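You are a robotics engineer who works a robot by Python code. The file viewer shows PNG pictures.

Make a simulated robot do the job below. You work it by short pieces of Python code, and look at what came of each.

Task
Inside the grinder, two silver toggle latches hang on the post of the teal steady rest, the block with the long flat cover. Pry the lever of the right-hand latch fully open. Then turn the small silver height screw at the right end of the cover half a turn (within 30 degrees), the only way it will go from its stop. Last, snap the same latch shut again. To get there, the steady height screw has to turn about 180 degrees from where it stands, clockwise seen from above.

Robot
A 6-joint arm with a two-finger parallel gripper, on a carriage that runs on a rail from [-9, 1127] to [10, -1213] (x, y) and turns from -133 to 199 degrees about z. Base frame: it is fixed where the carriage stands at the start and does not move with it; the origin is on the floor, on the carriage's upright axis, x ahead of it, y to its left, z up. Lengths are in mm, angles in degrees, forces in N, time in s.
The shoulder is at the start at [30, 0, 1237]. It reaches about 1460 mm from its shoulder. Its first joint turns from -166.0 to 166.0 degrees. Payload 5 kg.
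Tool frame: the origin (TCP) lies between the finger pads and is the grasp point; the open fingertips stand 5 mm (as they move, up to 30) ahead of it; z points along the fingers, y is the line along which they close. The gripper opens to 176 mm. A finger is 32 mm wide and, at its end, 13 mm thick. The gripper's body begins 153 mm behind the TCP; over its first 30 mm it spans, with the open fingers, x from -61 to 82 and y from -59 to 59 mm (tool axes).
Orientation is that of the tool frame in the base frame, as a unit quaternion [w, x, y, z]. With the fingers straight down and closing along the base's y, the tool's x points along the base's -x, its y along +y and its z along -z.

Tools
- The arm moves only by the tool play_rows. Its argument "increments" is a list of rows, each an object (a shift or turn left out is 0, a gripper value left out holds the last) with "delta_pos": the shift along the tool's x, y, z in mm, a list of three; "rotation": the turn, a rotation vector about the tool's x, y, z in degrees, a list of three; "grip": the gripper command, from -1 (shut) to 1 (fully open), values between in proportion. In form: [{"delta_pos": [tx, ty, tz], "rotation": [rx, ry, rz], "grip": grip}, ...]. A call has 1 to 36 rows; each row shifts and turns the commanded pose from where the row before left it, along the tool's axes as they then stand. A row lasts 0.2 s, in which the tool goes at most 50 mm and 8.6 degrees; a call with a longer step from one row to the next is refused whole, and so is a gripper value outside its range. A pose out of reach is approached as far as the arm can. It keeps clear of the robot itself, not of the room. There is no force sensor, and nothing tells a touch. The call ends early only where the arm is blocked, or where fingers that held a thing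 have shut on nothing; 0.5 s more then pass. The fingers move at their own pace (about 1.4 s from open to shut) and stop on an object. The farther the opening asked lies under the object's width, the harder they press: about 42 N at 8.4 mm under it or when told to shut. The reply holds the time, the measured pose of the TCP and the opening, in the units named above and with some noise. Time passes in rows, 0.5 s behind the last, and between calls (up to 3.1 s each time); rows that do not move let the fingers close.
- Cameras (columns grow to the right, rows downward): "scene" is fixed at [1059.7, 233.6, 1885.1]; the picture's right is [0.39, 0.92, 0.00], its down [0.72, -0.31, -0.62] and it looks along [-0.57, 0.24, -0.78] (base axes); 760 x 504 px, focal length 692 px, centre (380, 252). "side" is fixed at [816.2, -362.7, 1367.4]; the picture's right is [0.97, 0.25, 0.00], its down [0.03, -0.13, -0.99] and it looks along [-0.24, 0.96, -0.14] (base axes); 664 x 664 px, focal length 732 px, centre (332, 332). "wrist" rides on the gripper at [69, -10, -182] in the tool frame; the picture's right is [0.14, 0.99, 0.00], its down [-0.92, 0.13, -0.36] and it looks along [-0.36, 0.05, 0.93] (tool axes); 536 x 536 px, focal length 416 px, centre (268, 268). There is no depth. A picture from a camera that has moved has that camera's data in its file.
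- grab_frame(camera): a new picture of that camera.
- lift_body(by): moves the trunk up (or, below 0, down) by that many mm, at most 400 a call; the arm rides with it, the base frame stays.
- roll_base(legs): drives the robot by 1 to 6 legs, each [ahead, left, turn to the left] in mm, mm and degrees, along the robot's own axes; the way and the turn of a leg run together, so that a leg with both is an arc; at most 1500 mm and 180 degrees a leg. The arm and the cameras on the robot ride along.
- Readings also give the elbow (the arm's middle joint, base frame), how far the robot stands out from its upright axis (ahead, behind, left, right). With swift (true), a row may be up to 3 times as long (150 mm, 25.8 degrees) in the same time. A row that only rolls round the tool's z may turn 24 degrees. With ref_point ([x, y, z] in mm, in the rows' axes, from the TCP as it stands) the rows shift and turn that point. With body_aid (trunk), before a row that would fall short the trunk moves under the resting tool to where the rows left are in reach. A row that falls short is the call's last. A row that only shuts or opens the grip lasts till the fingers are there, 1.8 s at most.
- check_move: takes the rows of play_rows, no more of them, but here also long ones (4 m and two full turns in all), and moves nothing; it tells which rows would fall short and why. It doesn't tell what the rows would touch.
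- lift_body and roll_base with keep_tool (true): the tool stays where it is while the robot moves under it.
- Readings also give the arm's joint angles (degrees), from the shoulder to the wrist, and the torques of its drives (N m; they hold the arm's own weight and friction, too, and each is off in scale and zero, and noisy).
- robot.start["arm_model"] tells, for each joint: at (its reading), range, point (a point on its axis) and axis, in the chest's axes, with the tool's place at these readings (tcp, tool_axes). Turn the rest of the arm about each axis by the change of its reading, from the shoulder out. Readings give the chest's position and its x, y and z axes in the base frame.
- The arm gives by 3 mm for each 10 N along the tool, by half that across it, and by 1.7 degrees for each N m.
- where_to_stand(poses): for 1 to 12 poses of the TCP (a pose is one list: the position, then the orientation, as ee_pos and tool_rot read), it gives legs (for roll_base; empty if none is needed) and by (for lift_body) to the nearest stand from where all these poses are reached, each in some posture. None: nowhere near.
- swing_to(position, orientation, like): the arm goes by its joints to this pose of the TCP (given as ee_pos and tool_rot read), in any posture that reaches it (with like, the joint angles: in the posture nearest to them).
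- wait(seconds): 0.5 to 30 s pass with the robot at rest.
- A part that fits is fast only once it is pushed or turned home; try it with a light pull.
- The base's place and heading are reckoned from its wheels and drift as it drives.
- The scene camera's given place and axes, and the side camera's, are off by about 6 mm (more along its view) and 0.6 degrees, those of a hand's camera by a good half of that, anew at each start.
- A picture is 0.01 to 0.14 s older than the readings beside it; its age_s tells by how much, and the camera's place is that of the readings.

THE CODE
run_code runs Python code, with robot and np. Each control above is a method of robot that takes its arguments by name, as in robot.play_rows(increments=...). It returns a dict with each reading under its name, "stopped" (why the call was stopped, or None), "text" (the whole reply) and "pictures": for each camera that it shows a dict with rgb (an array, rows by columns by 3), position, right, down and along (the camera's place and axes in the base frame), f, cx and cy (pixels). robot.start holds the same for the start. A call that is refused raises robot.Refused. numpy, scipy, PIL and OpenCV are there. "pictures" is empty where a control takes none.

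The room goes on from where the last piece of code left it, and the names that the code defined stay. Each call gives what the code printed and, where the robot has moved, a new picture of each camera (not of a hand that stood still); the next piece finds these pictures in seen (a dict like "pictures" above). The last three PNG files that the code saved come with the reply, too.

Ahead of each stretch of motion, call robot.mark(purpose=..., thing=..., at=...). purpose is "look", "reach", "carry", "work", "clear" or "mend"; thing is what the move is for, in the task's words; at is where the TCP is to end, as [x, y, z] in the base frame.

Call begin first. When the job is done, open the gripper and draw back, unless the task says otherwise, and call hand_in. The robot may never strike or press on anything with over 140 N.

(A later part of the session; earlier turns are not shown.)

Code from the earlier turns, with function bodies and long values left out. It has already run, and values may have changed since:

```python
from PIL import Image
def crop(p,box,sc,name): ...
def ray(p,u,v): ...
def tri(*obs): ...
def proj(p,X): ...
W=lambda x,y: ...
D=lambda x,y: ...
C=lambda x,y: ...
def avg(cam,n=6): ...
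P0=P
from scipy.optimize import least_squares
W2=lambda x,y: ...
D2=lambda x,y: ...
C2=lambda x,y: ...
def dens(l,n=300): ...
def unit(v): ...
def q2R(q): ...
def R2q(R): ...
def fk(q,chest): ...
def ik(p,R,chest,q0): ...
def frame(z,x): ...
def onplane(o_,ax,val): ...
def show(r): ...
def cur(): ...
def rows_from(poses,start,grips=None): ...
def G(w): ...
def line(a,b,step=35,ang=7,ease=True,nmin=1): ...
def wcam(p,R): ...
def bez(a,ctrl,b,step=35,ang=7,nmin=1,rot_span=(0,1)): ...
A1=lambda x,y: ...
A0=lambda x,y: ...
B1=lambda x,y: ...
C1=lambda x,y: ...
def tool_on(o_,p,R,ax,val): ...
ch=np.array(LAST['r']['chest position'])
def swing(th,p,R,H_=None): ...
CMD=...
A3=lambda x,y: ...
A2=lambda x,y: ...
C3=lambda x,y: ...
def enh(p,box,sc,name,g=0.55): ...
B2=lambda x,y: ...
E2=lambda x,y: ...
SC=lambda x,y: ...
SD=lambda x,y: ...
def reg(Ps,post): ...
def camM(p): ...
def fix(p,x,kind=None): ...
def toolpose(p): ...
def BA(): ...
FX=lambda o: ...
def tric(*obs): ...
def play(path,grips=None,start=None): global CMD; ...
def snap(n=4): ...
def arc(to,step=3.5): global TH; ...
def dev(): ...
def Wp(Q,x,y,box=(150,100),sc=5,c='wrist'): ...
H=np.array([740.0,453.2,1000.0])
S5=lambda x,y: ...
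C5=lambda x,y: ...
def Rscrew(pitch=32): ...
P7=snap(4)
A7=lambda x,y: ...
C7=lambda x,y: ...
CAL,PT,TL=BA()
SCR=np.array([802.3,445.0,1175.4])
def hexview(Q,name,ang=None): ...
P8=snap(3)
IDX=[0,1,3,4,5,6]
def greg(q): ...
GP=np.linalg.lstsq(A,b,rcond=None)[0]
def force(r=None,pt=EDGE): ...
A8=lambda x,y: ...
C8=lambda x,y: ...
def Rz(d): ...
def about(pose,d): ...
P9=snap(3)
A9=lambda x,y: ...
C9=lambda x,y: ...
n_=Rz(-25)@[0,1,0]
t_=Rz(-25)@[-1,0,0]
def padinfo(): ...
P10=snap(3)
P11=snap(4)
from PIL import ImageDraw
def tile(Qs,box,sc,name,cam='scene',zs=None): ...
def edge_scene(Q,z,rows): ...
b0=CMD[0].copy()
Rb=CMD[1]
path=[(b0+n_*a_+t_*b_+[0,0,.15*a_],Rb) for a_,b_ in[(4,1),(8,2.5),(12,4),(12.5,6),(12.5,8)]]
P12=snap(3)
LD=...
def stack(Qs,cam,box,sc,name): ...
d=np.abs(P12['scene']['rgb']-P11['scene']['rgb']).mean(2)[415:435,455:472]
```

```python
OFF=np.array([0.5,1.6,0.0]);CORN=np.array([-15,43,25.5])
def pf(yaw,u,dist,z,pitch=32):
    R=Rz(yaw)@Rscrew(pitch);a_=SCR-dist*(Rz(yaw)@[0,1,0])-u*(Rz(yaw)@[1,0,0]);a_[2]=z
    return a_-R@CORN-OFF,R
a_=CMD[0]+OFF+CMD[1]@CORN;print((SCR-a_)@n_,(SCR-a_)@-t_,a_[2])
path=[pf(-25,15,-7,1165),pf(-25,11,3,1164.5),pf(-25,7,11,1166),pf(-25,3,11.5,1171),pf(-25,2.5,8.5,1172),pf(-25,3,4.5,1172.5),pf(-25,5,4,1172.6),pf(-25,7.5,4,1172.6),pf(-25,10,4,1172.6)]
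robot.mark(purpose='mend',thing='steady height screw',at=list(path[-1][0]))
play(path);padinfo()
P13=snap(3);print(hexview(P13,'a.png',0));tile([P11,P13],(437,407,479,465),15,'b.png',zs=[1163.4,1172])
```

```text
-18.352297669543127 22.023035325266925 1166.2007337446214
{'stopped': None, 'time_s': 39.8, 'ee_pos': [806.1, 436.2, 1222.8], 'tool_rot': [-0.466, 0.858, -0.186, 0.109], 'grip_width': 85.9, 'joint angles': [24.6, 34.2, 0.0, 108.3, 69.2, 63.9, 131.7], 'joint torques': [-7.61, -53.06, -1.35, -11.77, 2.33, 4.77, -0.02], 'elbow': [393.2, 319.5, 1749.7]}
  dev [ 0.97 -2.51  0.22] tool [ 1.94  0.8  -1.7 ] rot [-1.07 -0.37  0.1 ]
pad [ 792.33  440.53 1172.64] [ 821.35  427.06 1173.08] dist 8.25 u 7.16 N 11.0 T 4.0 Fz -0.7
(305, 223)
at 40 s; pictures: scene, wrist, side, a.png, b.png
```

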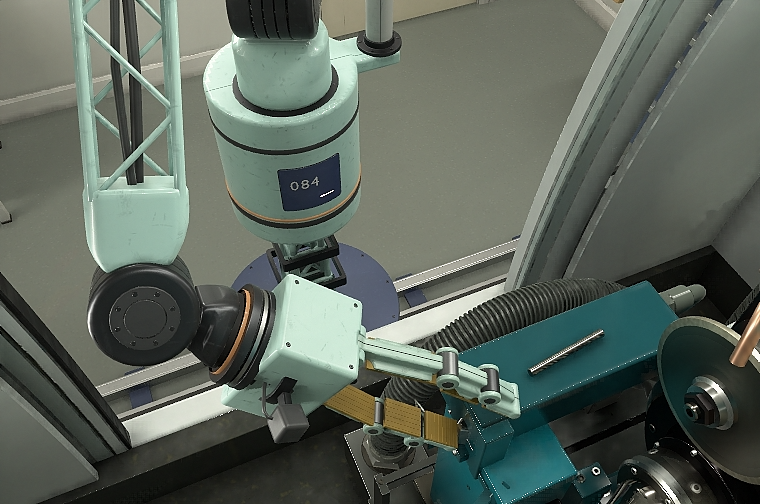

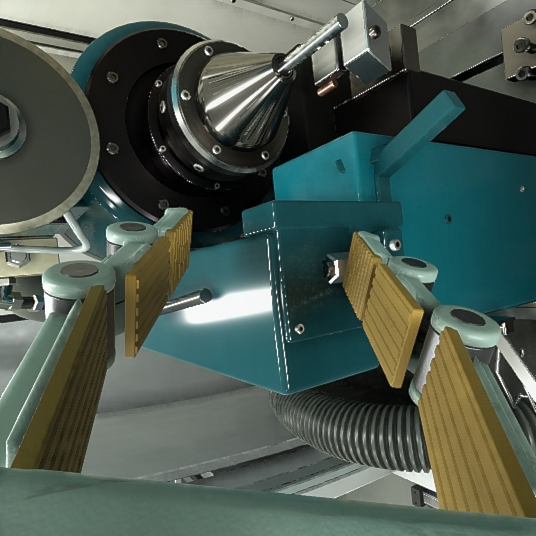

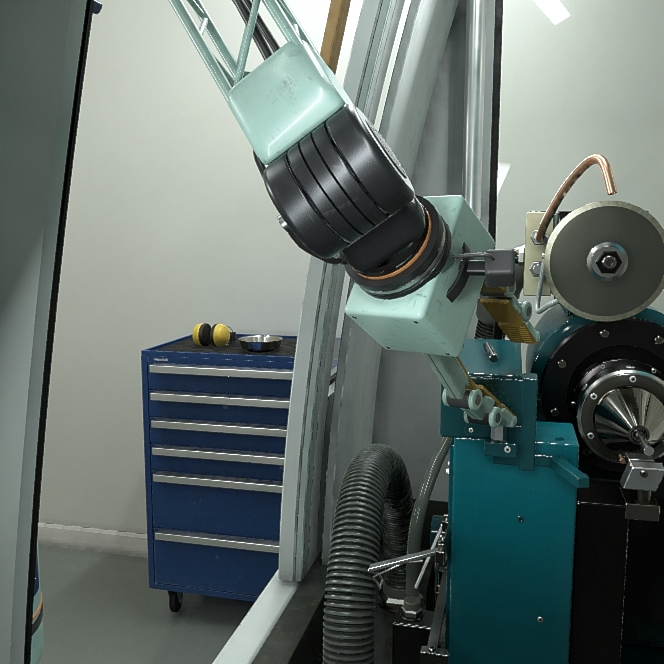

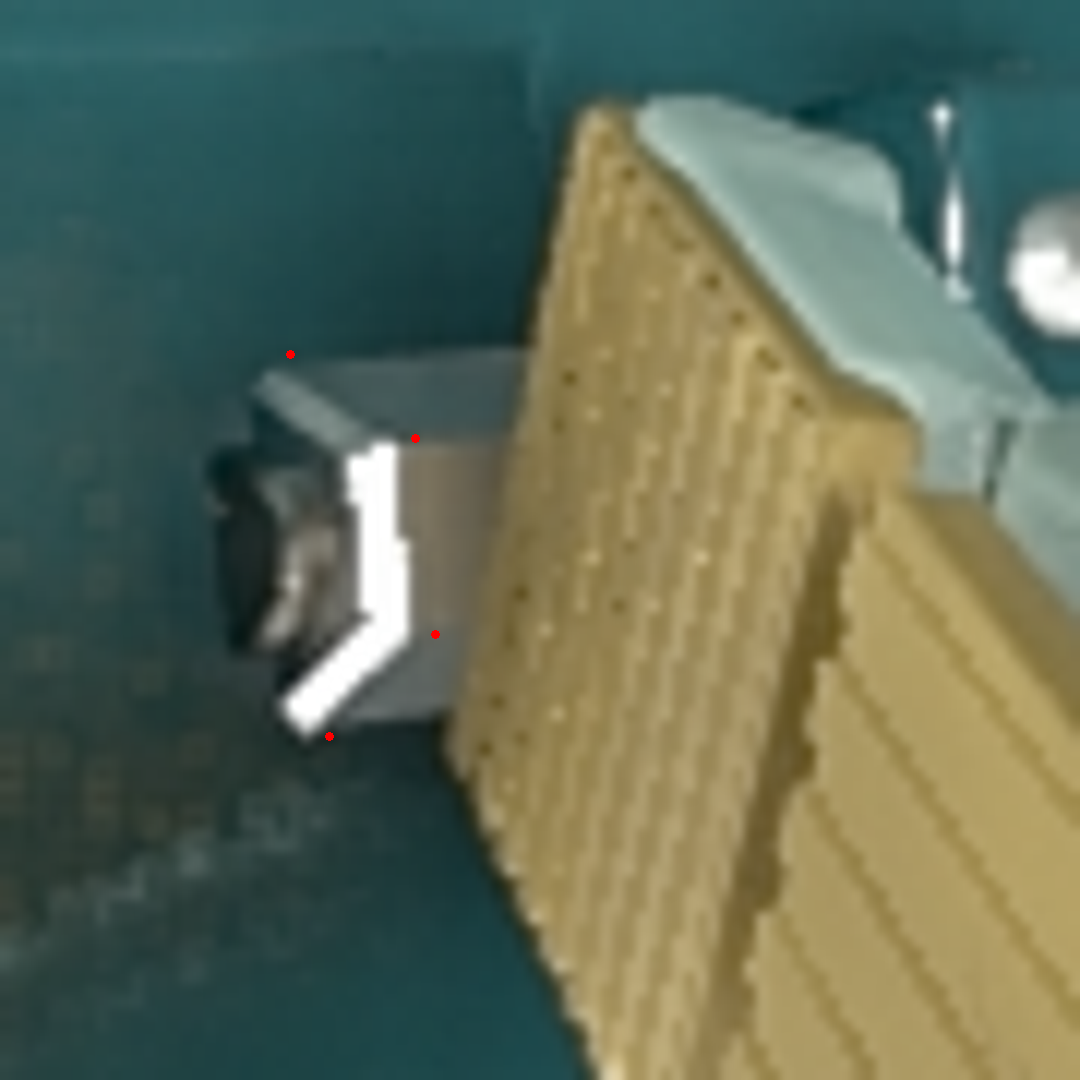

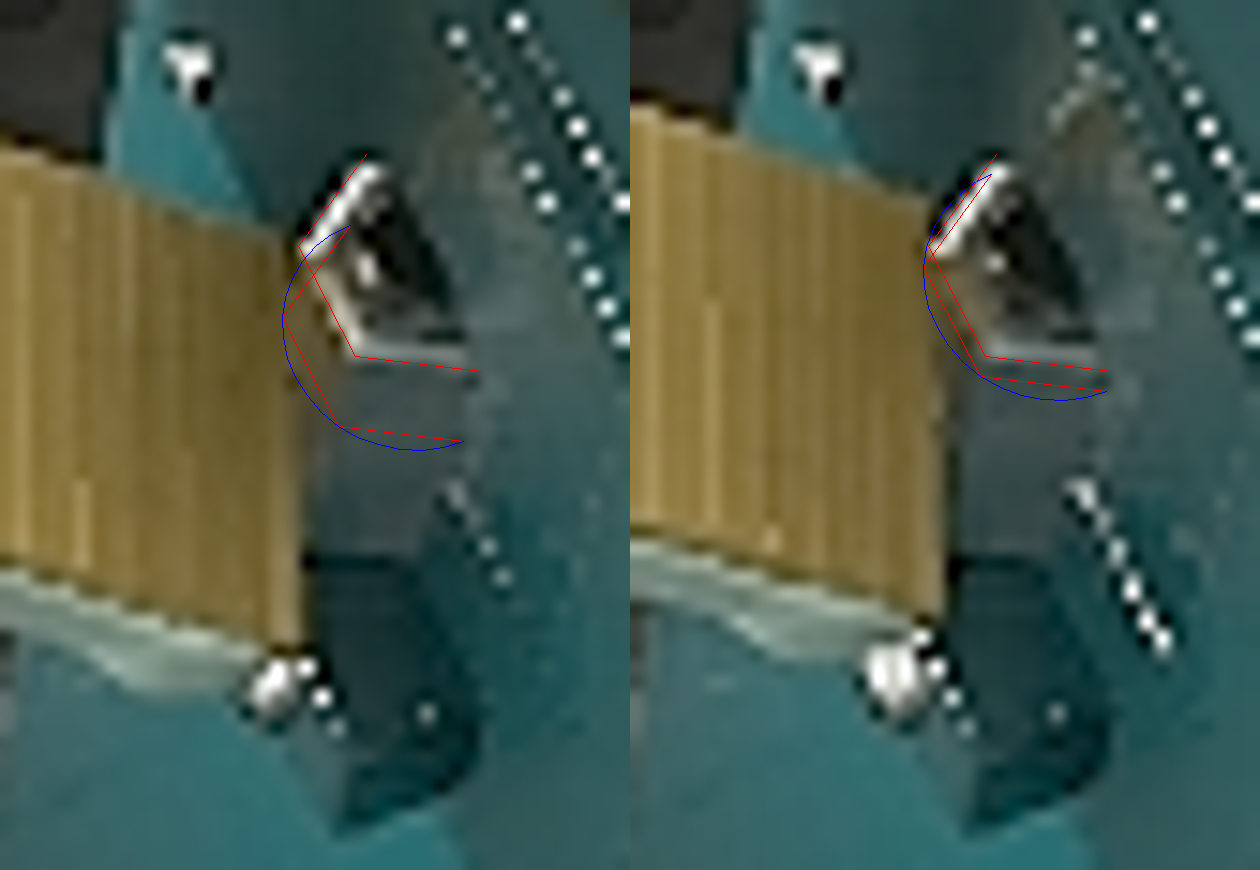

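```python
path=[pf(-25,u,3.5,1172.6) for u in(7,4,2,0)]
robot.mark(purpose='mend',thing='steady height screw',at=list(path[-1][0]))
play(path);padinfo()
P14=snap(3);print(hexview(P14,'a.png',0));tile([P13,P14],(437,407,479,465),15,'b.png',zs=[1172,1172])
```

```text
{'stopped': None, 'time_s': 40.9, 'ee_pos': [811.1, 432.8, 1223.6], 'tool_rot': [-0.468, 0.857, -0.191, 0.098], 'grip_width': 85.6, 'joint angles': [24.7, 34.9, 0.0, 106.7, 68.0, 64.8, 134.0], 'joint torques': [-5.11, -54.15, -1.39, -17.73, 4.92, 1.9, -0.64], 'elbow': [397.2, 314.6, 1742.9]}
  dev [-3.31 -2.14  1.02] tool [-2.09  0.9  -3.37] rot [-0.52  0.92  0.21]
pad [ 796.19  437.58 1173.81] [ 825.24  424.16 1173.46] dist 9.30 u 2.43 N 12.1 T -7.3 Fz -1.7
(302, 233)
at 41 s; pictures: scene, wrist, side, a.png, b.png
```

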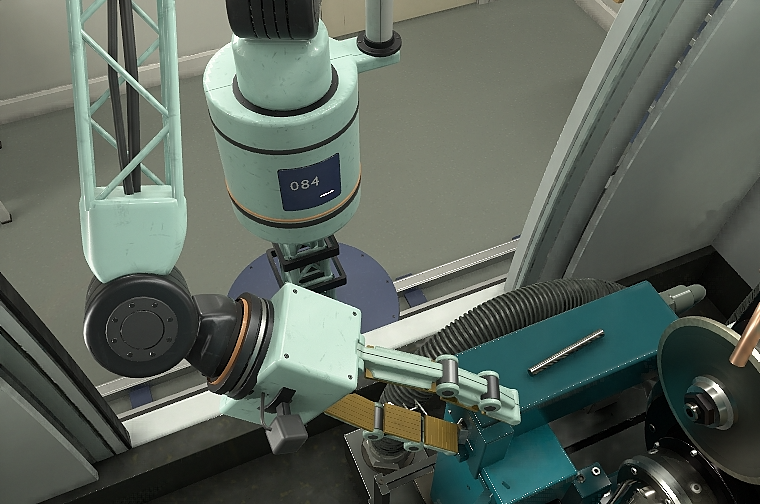

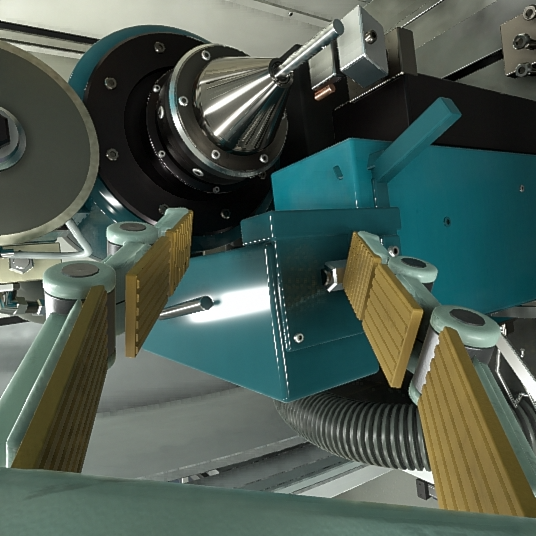

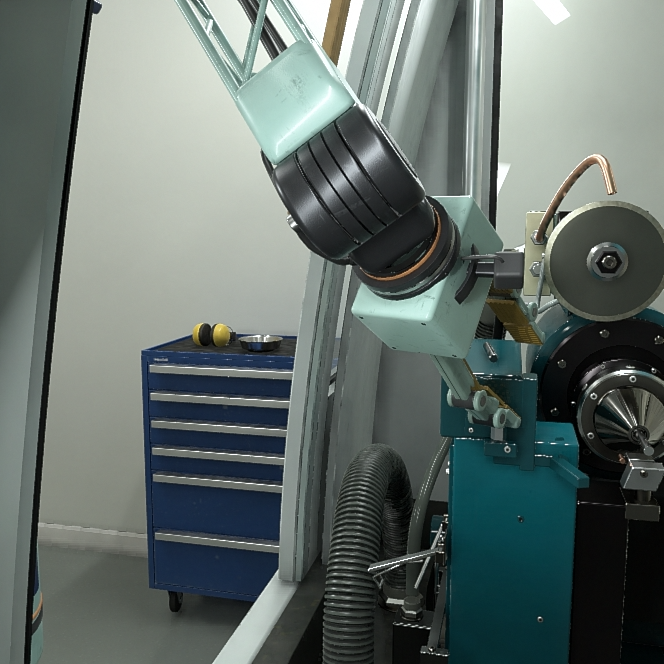

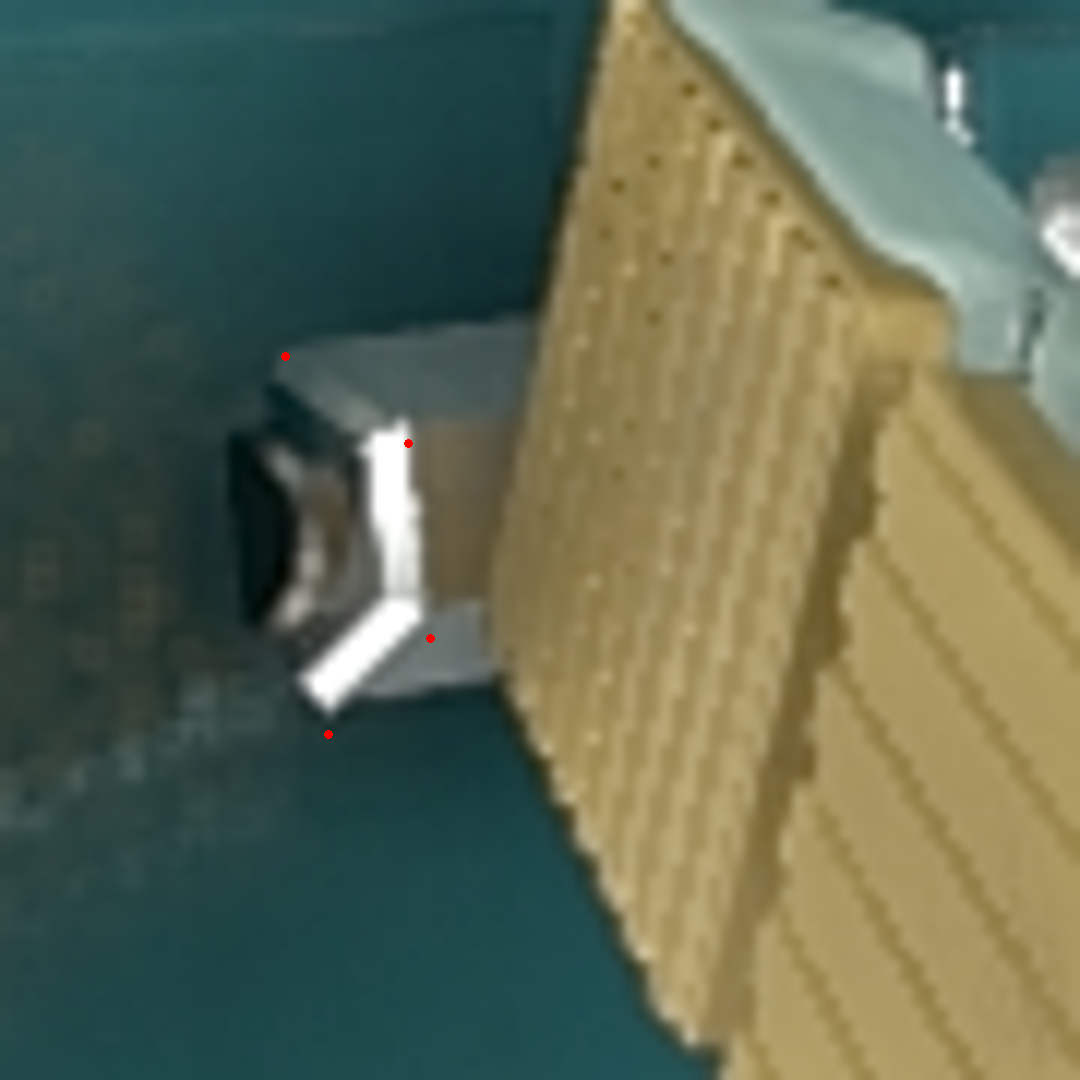

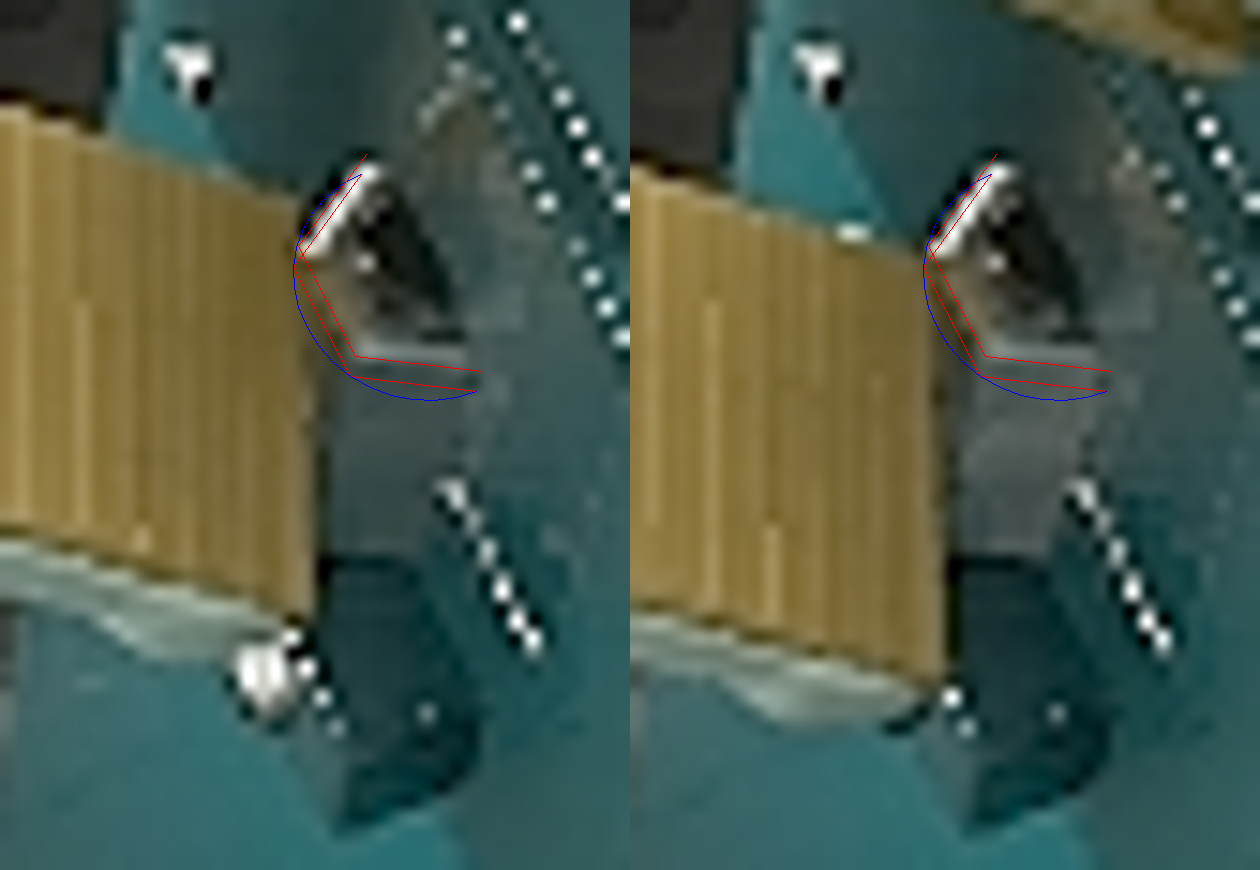

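```python
def edge2(Q,z,rows,yaw):
    im=np.asarray(Q['scene']['rgb'],float)[...,0];pts=[]
    for v in rows:
        l=im[v,448:475];g=-(np.diff(l));k=int(np.argmax(g));w=np.clip(g[k-1:k+2],0,None);u=448+1+(w@np.arange(k-1,k+2))/w.sum()
        pts.append(onplane(FX((Q['scene'],u,v+.5)),2,z))
    pts=np.array(pts);d=(SCR-pts)@(Rz(yaw)@[0,1,0]);return d.mean(),d
print('7',edge2(P7,1163.1,range(456,463),0.15),'readings 24.2')
print('8',edge2(P8,1163,range(445,454),0.2))
print('9',edge2(P9,1162.4,range(444,450),-25))
print('11',edge2(P11,1163.6,range(444,450),-25))
print('12',edge2(P12,1164.3,range(444,447),-25.4))
print('13',edge2(P13,1172.5,range(436,447),-24.9))
print('14',edge2(P14,1173.2,range(436,451),-24.8))
tile([P8,P13],(450,415,474,458),24,'a.png')
```

```text
7 (np.float64(23.656169613272862), array([19.17, 24.56, 24.47, 24.27, 24.37, 24.28, 24.48])) readings 24.2
8 (np.float64(9.58377507065126), array([9.56, 9.36, 9.46, 9.47, 9.67, 9.48, 9.88, 9.69, 9.69]))
9 (np.float64(5.791407173946529), array([ 8.22,  8.25, -6.77,  8.4 ,  8.43,  8.23]))
11 (np.float64(8.365142334415273), array([8.41, 8.35, 8.38, 8.5 , 8.31, 8.25]))
12 (np.float64(3.2972866589589507), array([ 8.24,  8.27, -6.62]))
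13 (np.float64(1.6229282944599042), array([ 8.42,  8.32,  8.36, -2.54, -2.51, -3.78,  8.53, -4.47,  8.37,
       -5.44, -5.41]))
14 (np.float64(-0.07547450262317892), array([ 8.86,  8.67,  8.7 , -2.42, -2.38, -3.65, -3.52, -4.34, -4.3 ,
       -5.35, -5.31,  8.61, -6.19, -7.23,  8.71]))
at 41 s; pictures: a.png
```

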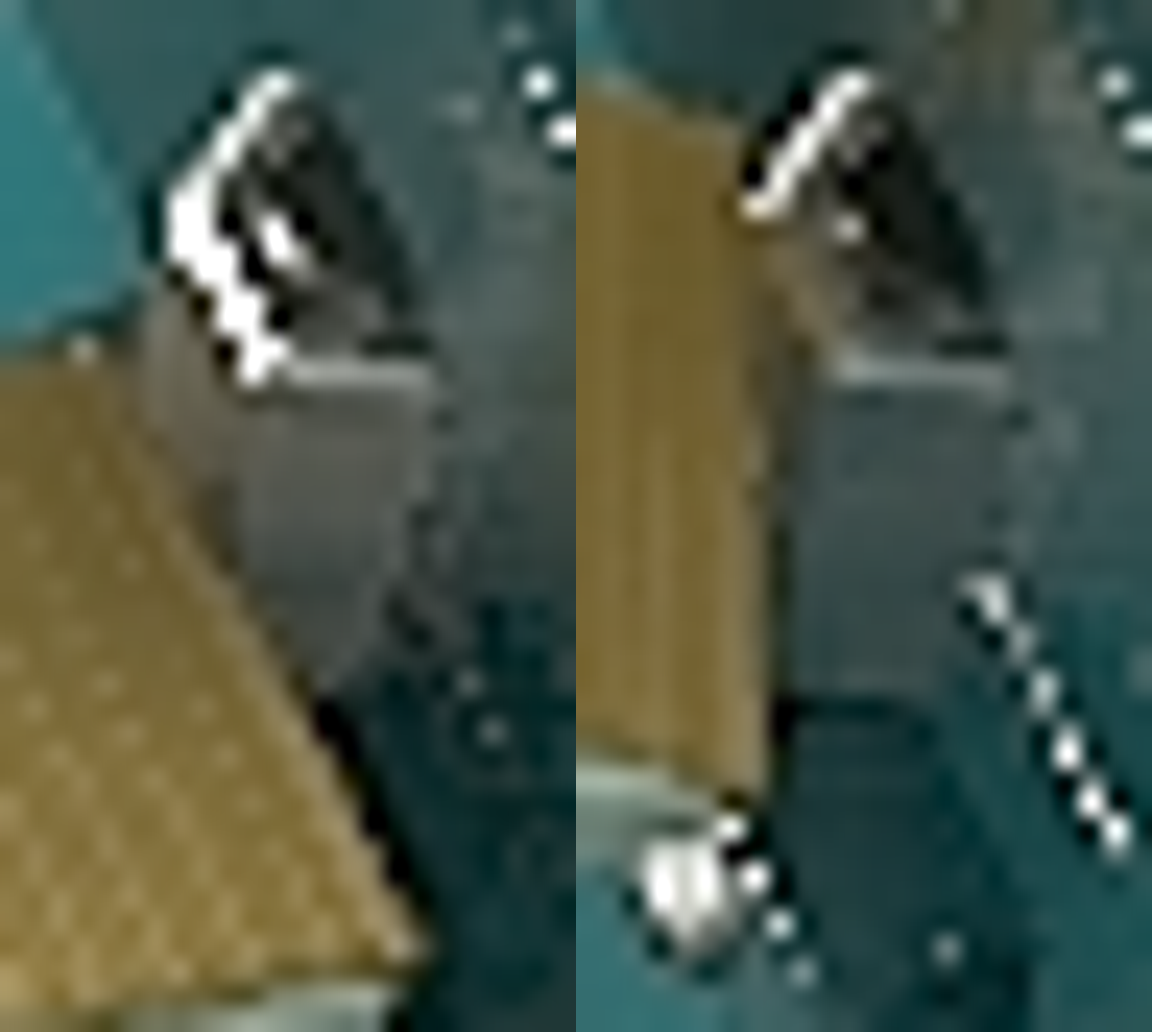

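```python
path=[pf(-23,2,11,1172)]+[pf(y,u,12.5,z) for y,u,z in[(-16,4,1170),(-8,7,1168),(0,9.5,1167),(8,12,1166),(14,13,1166)]]+[pf(15,u,d,z) for u,d,z in[(13,8.5,1166),(14,3,1166.8),(16,-2,1167.6),(19,-2.5,1167.7),(22,-2.5,1167.7)]]
print(robot.check_move(increments=rows_from(path,CMD))['text'])
robot.mark(purpose='mend',thing='steady height screw',at=list(path[-1][0]))
play(path);padinfo()
P15=snap(3);print(hexview(P15,'a.png',0));tile([P14,P15],(437,407,479,465),15,'b.png',zs=[1172,1166])
```

```text
every row is in reach
{'stopped': None, 'time_s': 43.4, 'ee_pos': [798.8, 438.4, 1217.4], 'tool_rot': [-0.469, 0.873, 0.121, -0.051], 'grip_width': 86.9, 'joint angles': [20.6, 45.9, 0.0, 82.1, 43.2, 91.8, 128.9], 'joint torques': [-10.63, -64.63, -1.02, -7.85, 2.11, 7.99, 0.09], 'elbow': [493.1, 313.1, 1656.5]}
  dev [ 4.71 -6.72 -0.28] tool [ 2.81  4.32 -6.39] rot [-1.27 -1.79  0.01]
pad [ 786.18  432.28 1167.13] [ 817.08  440.58 1167.91] dist 8.10 u 18.87 N 18.9 T 9.0 Fz 1.0
(303, 204)
at 43 s; pictures: scene, wrist, side, a.png, b.png
```

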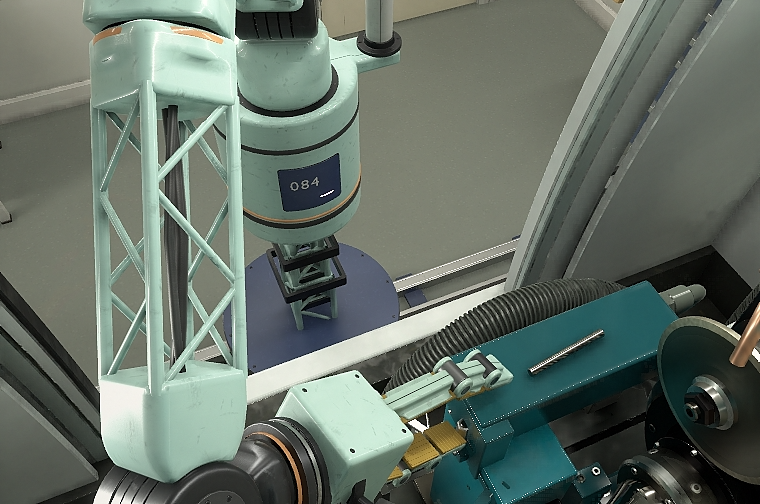

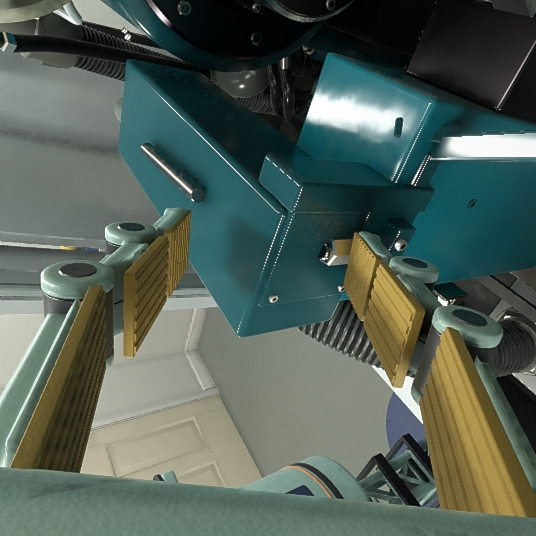

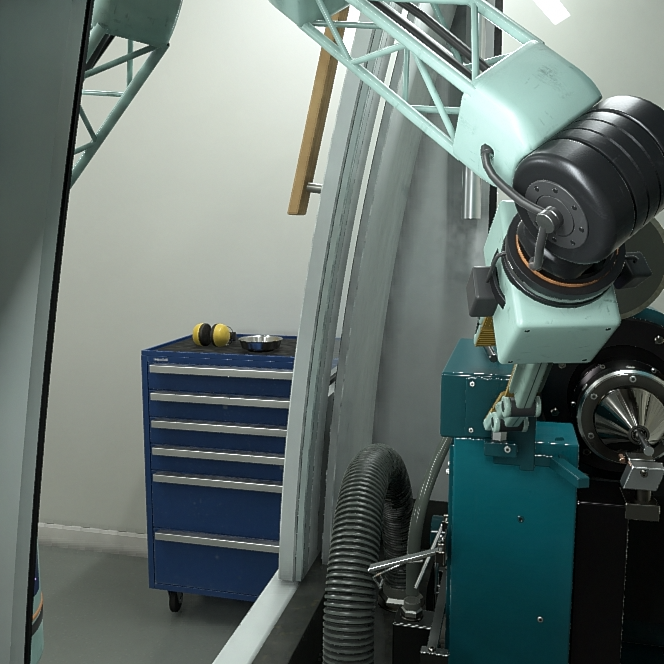

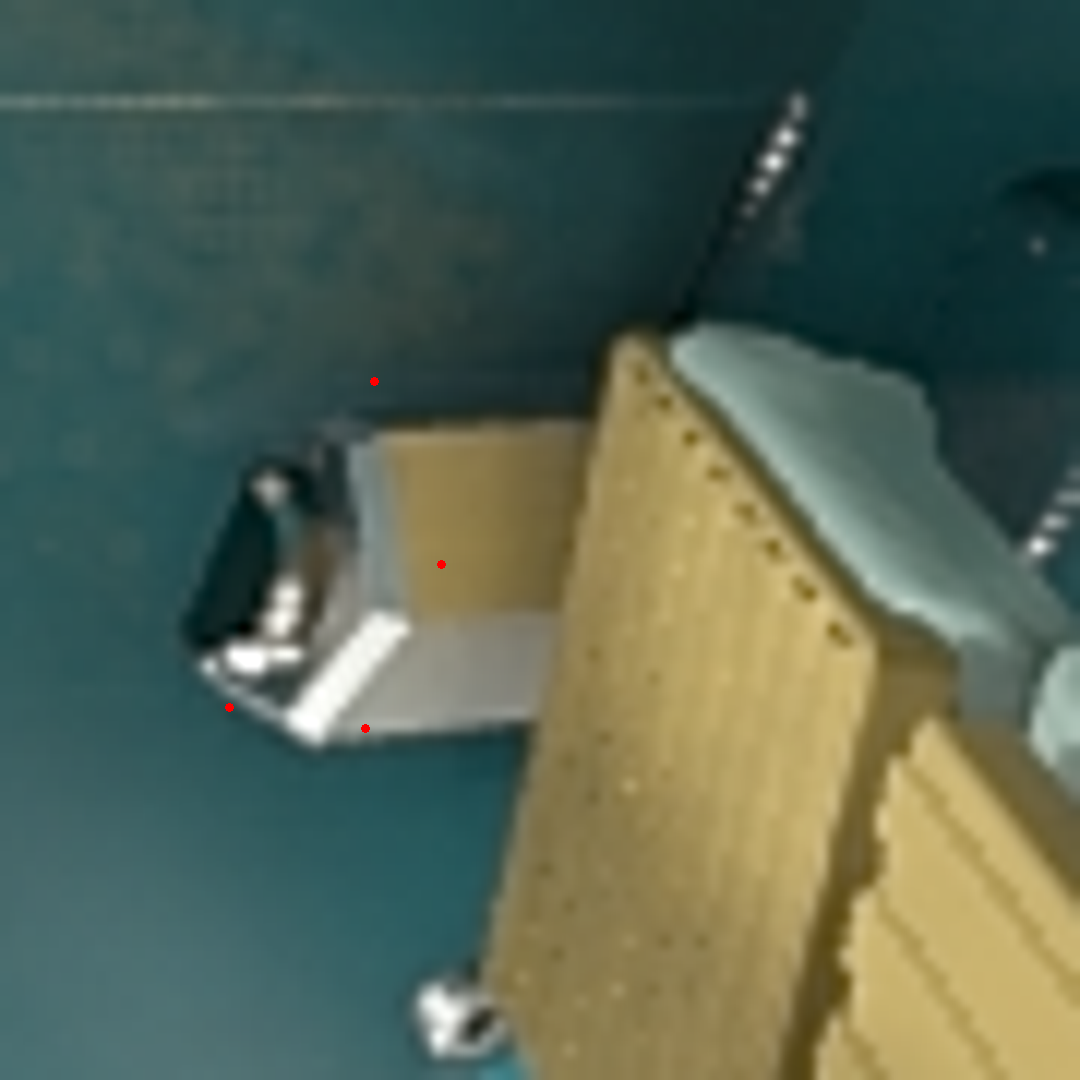

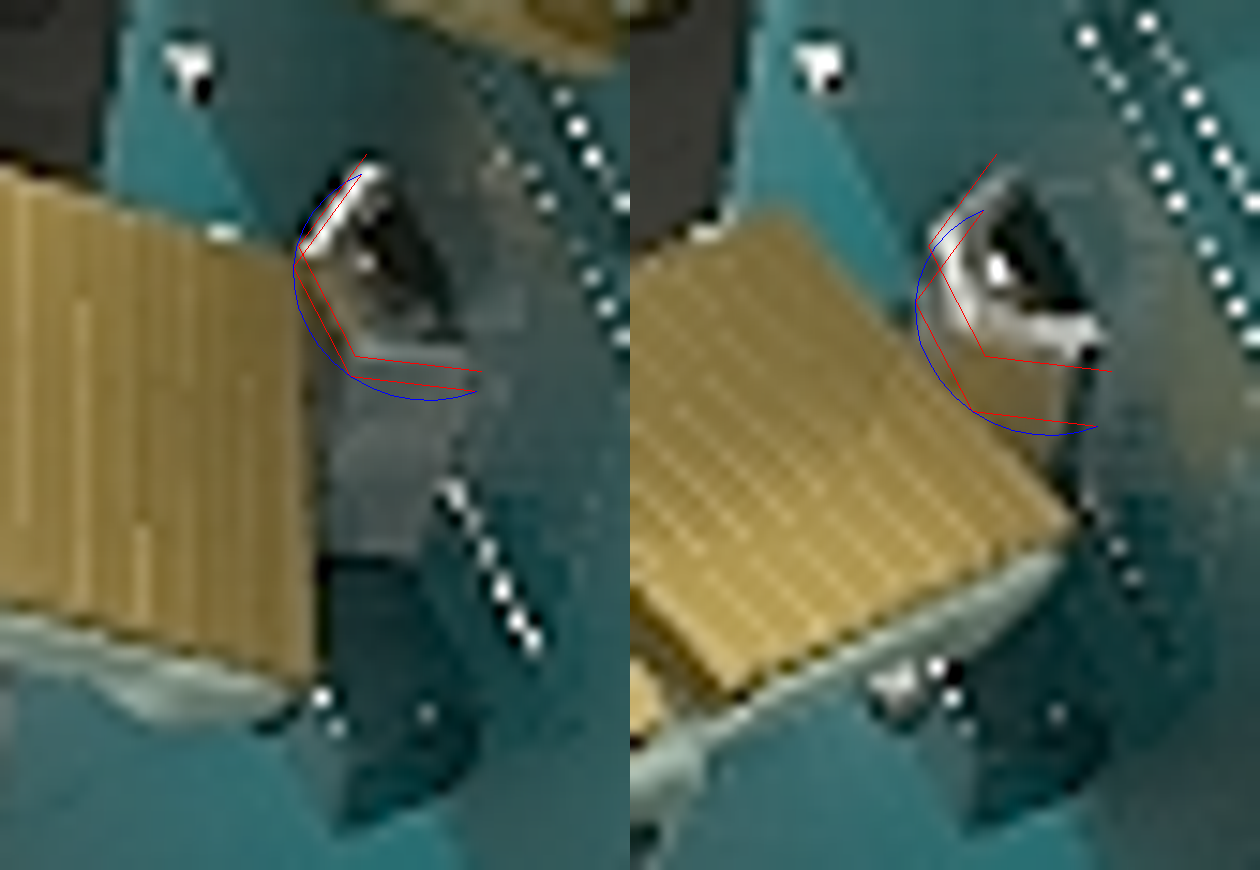

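```python
def fitang(Q,org,pts,ks,cam='wrist',sc=12):
    w=fix(Q[cam],CAL);pts=np.array(pts)/sc+org
    def f(z): return np.concatenate([proj(w,SCR+z[3]*np.array([np.cos(np.radians(-60*k-z[0])),np.sin(np.radians(-60*k-z[0])),0]))+z[1:3]-p for k,p in zip(ks,pts)]+[[(z[3]-8.9)*3]])
    r=least_squares(f,[10,0,0,8.9]);return r.x,r.fun
print(fitang(P15,(303,204),[(378,430),(410,628),(322,745)],[0,1,2]))
print(fitang(P14,(302,233),[(288,345),(408,420),(422,612),(330,712)],[0,1,2,3]))
print(fitang(P15,(437,407),[(1075-630,358),(965-630,330),(930-630,228)],[0,1,2],'scene',15))
print(edge2(P15,1167,range(423,440),15))
enh(P15['side'],(470,395,545,465),12,'a.png',.7)
```

```text
(array([13.59, -1.51,  1.08,  8.78]), array([ 0.14, -0.06,  0.38, -0.39, -0.52,  0.45, -0.37]))
(array([-0.83,  0.02, -1.64,  8.81]), array([-0.3 , -0.37, -0.22,  0.29,  0.55,  0.16, -0.03, -0.08, -0.28]))
(array([ 8.74, -0.65, -0.68,  8.77]), array([ 0.56,  0.41, -0.17,  0.12, -0.39, -0.53, -0.39]))
(np.float64(3.1152363194954695), array([ 1.36, -0.46,  0.04,  2.6 ,  3.61, -2.5 , -2.02, -0.05,  1.12,
        1.96,  3.13,  3.87,  4.61,  9.24,  8.88,  8.76,  8.8 ]))
at 43 s; pictures: a.png
```

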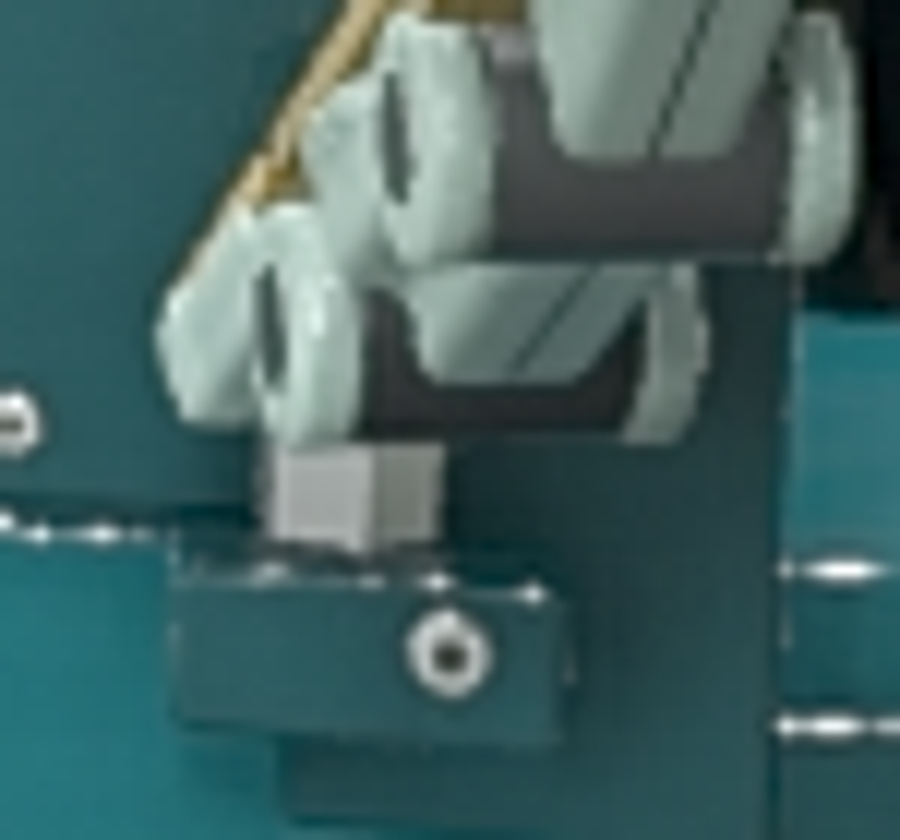

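```python
path=[pf(y,u,d,1167.8) for y,u,d in[(12,21.5,-4.5),(6,21,-5),(-1,20.5,-5),(-8,20.5,-5),(-13,20.5,-5),(-17,20.5,-5)]]
robot.mark(purpose='work',thing='steady height screw',at=list(path[-1][0]))
play(path);padinfo()
P16=snap(3);print(hexview(P16,'a.png',47));tile([P0,P15,P16],(480,400,520,450),11,'b.png',cam='side');tile([P15,P16],(437,407,479,465),15,'c.png')
```

```text
{'stopped': None, 'time_s': 44.9, 'ee_pos': [797.4, 442.0, 1216.9], 'tool_rot': [-0.462, 0.874, -0.129, 0.08], 'grip_width': 87.8, 'joint angles': [24.1, 35.6, 0.0, 104.8, 62.9, 67.6, 131.8], 'joint torques': [-17.2, -55.96, -1.5, -11.99, 5.9, 8.36, -0.33], 'elbow': [405.1, 318.3, 1737.3]}
  dev [-0.94 -8.9  -0.88] tool [ 1.7   5.4  -6.99] rot [-2.35 -0.51 -0.44]
pad [ 783.18  443.33 1166.7 ] [ 813.7   433.75 1167.36] dist 7.32 u 17.74 N 26.2 T 2.5 Fz 3.6
(301, 206)
at 45 s; pictures: scene, wrist, side, a.png, b.png, c.png
```

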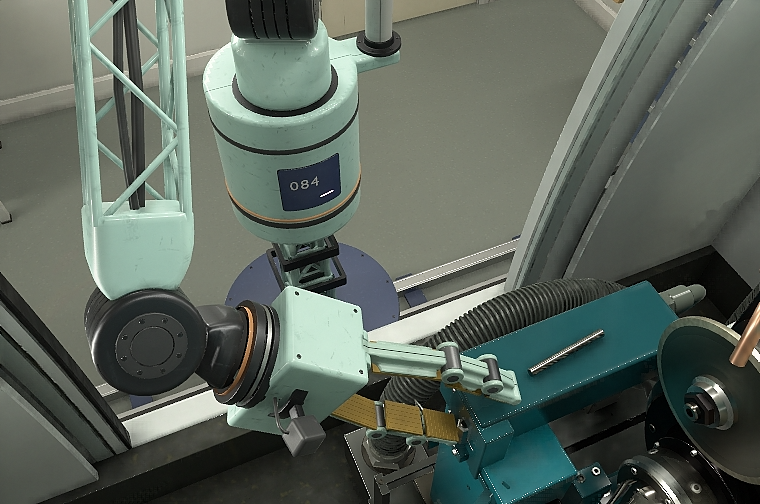

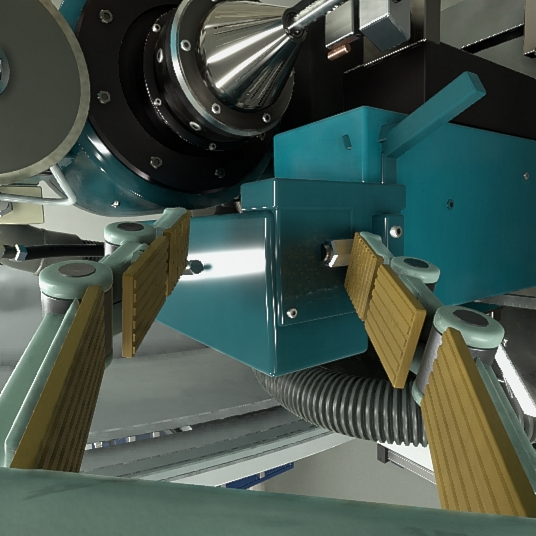

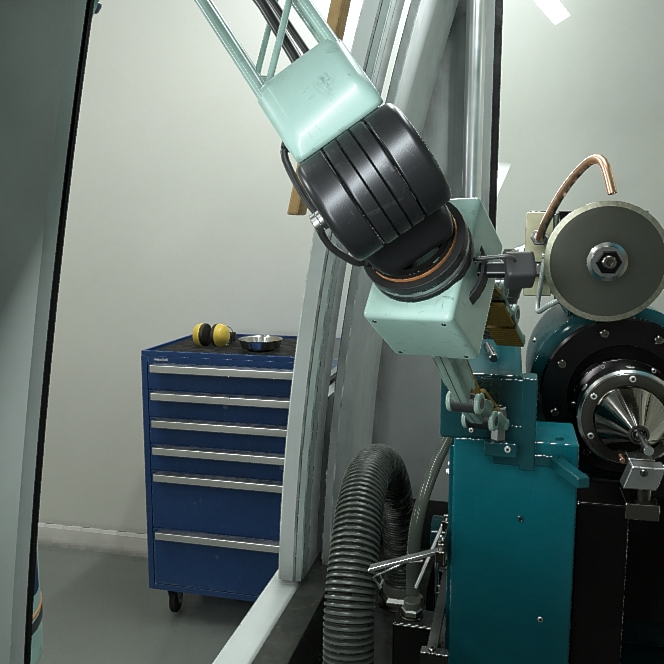

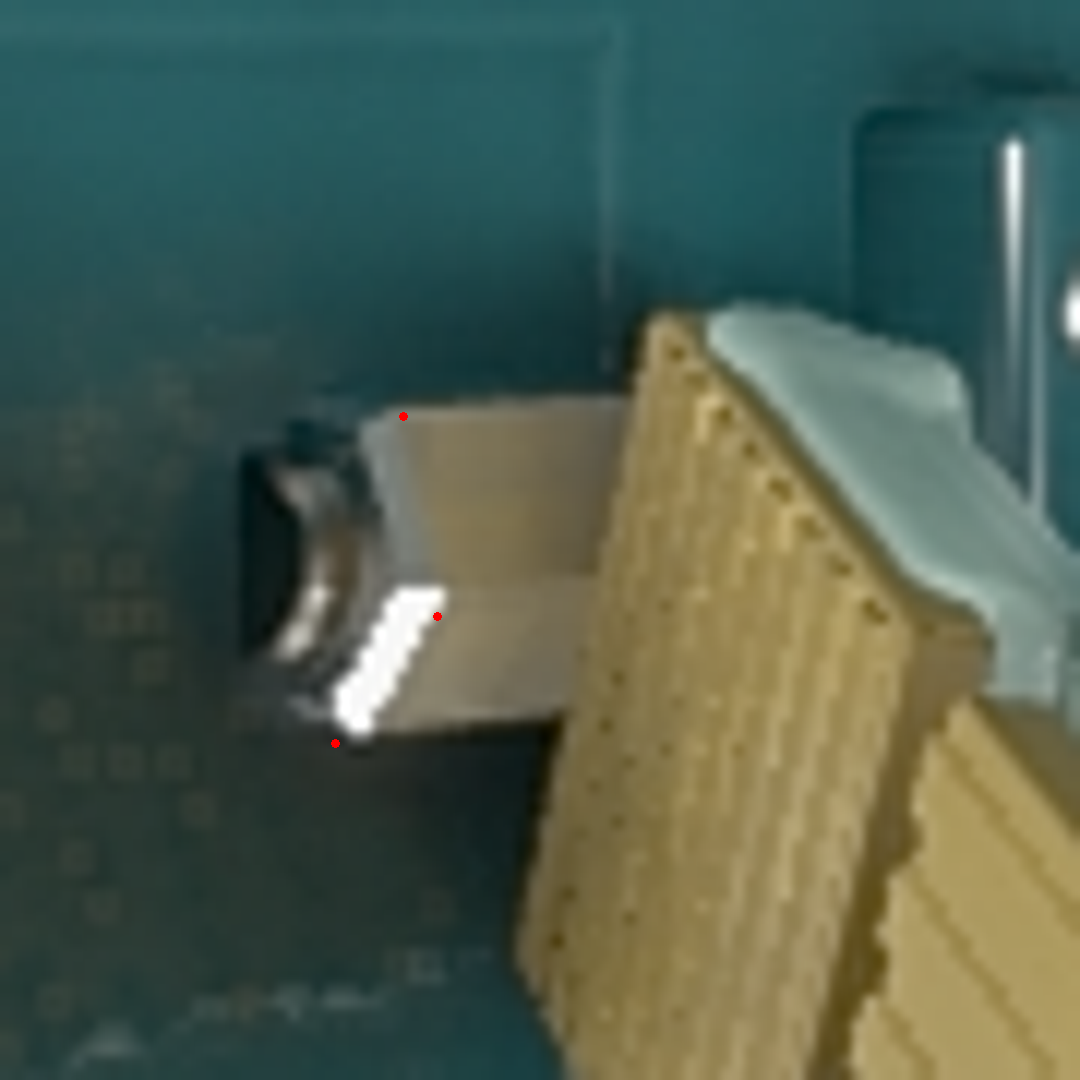

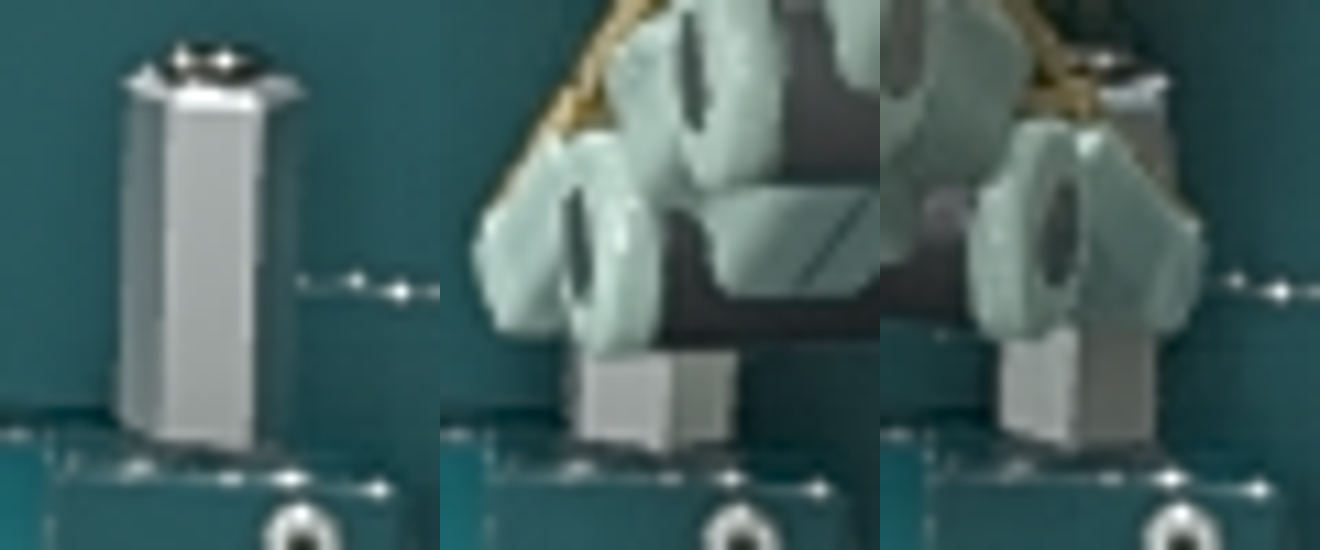

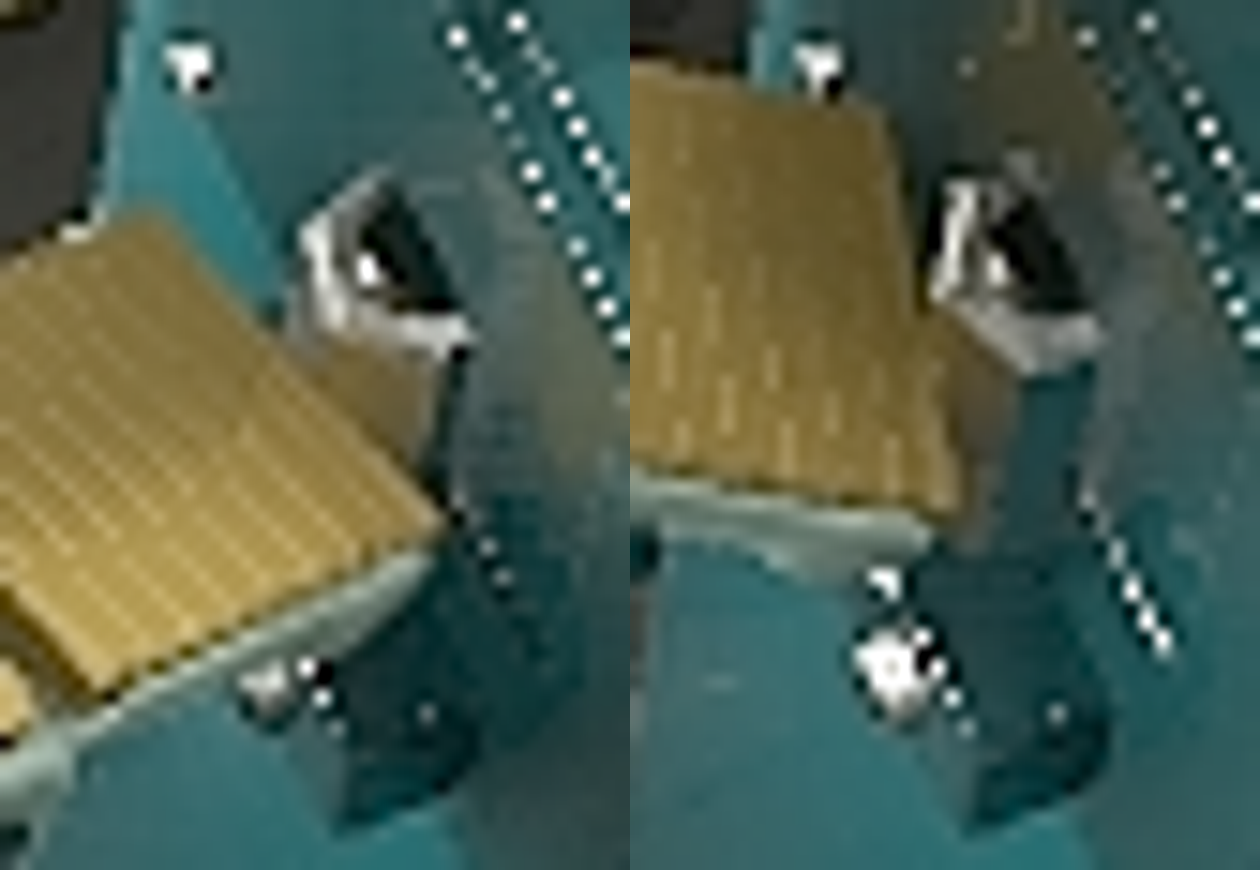

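```python
def back(y0,u0,y1,u1,z=1166.5):
    n=int(np.ceil(abs(y1-y0)/7.5));s=np.arange(1,n+1)/n
    return [pf(y0+(y1-y0)*k,u0+(u1-u0)*k,13 if k<1 else 12,z) for k in s]
path=[pf(-17,24.5,-5,1167.5),pf(-17,22,3,1167),pf(-16,18.5,11,1166.5)]+back(-16,17,16,7)+[pf(16,u,d,z) for u,d,z in[(7,8.5,1166.5),(9.5,2,1167.2),(12.5,-5,1168),(15.5,-6,1168),(17.5,-6,1168)]]
robot.mark(purpose='work',thing='steady height screw',at=list(path[-1][0]))
play(path);padinfo()
P17=snap(3);print(hexview(P17,'a.png',74));tile([P0,P16,P17],(480,400,520,450),11,'b.png',cam='side');tile([P16,P17],(437,407,479,465),15,'c.png')
```

```text
{'stopped': None, 'time_s': 47.7, 'ee_pos': [803.5, 441.2, 1217.4], 'tool_rot': [-0.465, 0.874, 0.127, -0.056], 'grip_width': 87.2, 'joint angles': [20.1, 46.3, 0.0, 80.9, 42.6, 92.4, 129.3], 'joint torques': [-13.58, -66.24, -1.38, -6.11, 2.72, 10.25, 0.17], 'elbow': [494.6, 313.0, 1654.9]}
  dev [ 6.08 -8.39 -0.58] tool [ 3.53  5.65 -7.96] rot [-1.73 -1.7  -0.1 ]
pad [ 790.88  434.46 1167.21] [ 821.64  443.23 1167.85] dist 7.00 u 13.88 N 24.3 T 11.8 Fz 3.6
(303, 214)
at 48 s; pictures: scene, wrist, side, a.png, b.png, c.png
```

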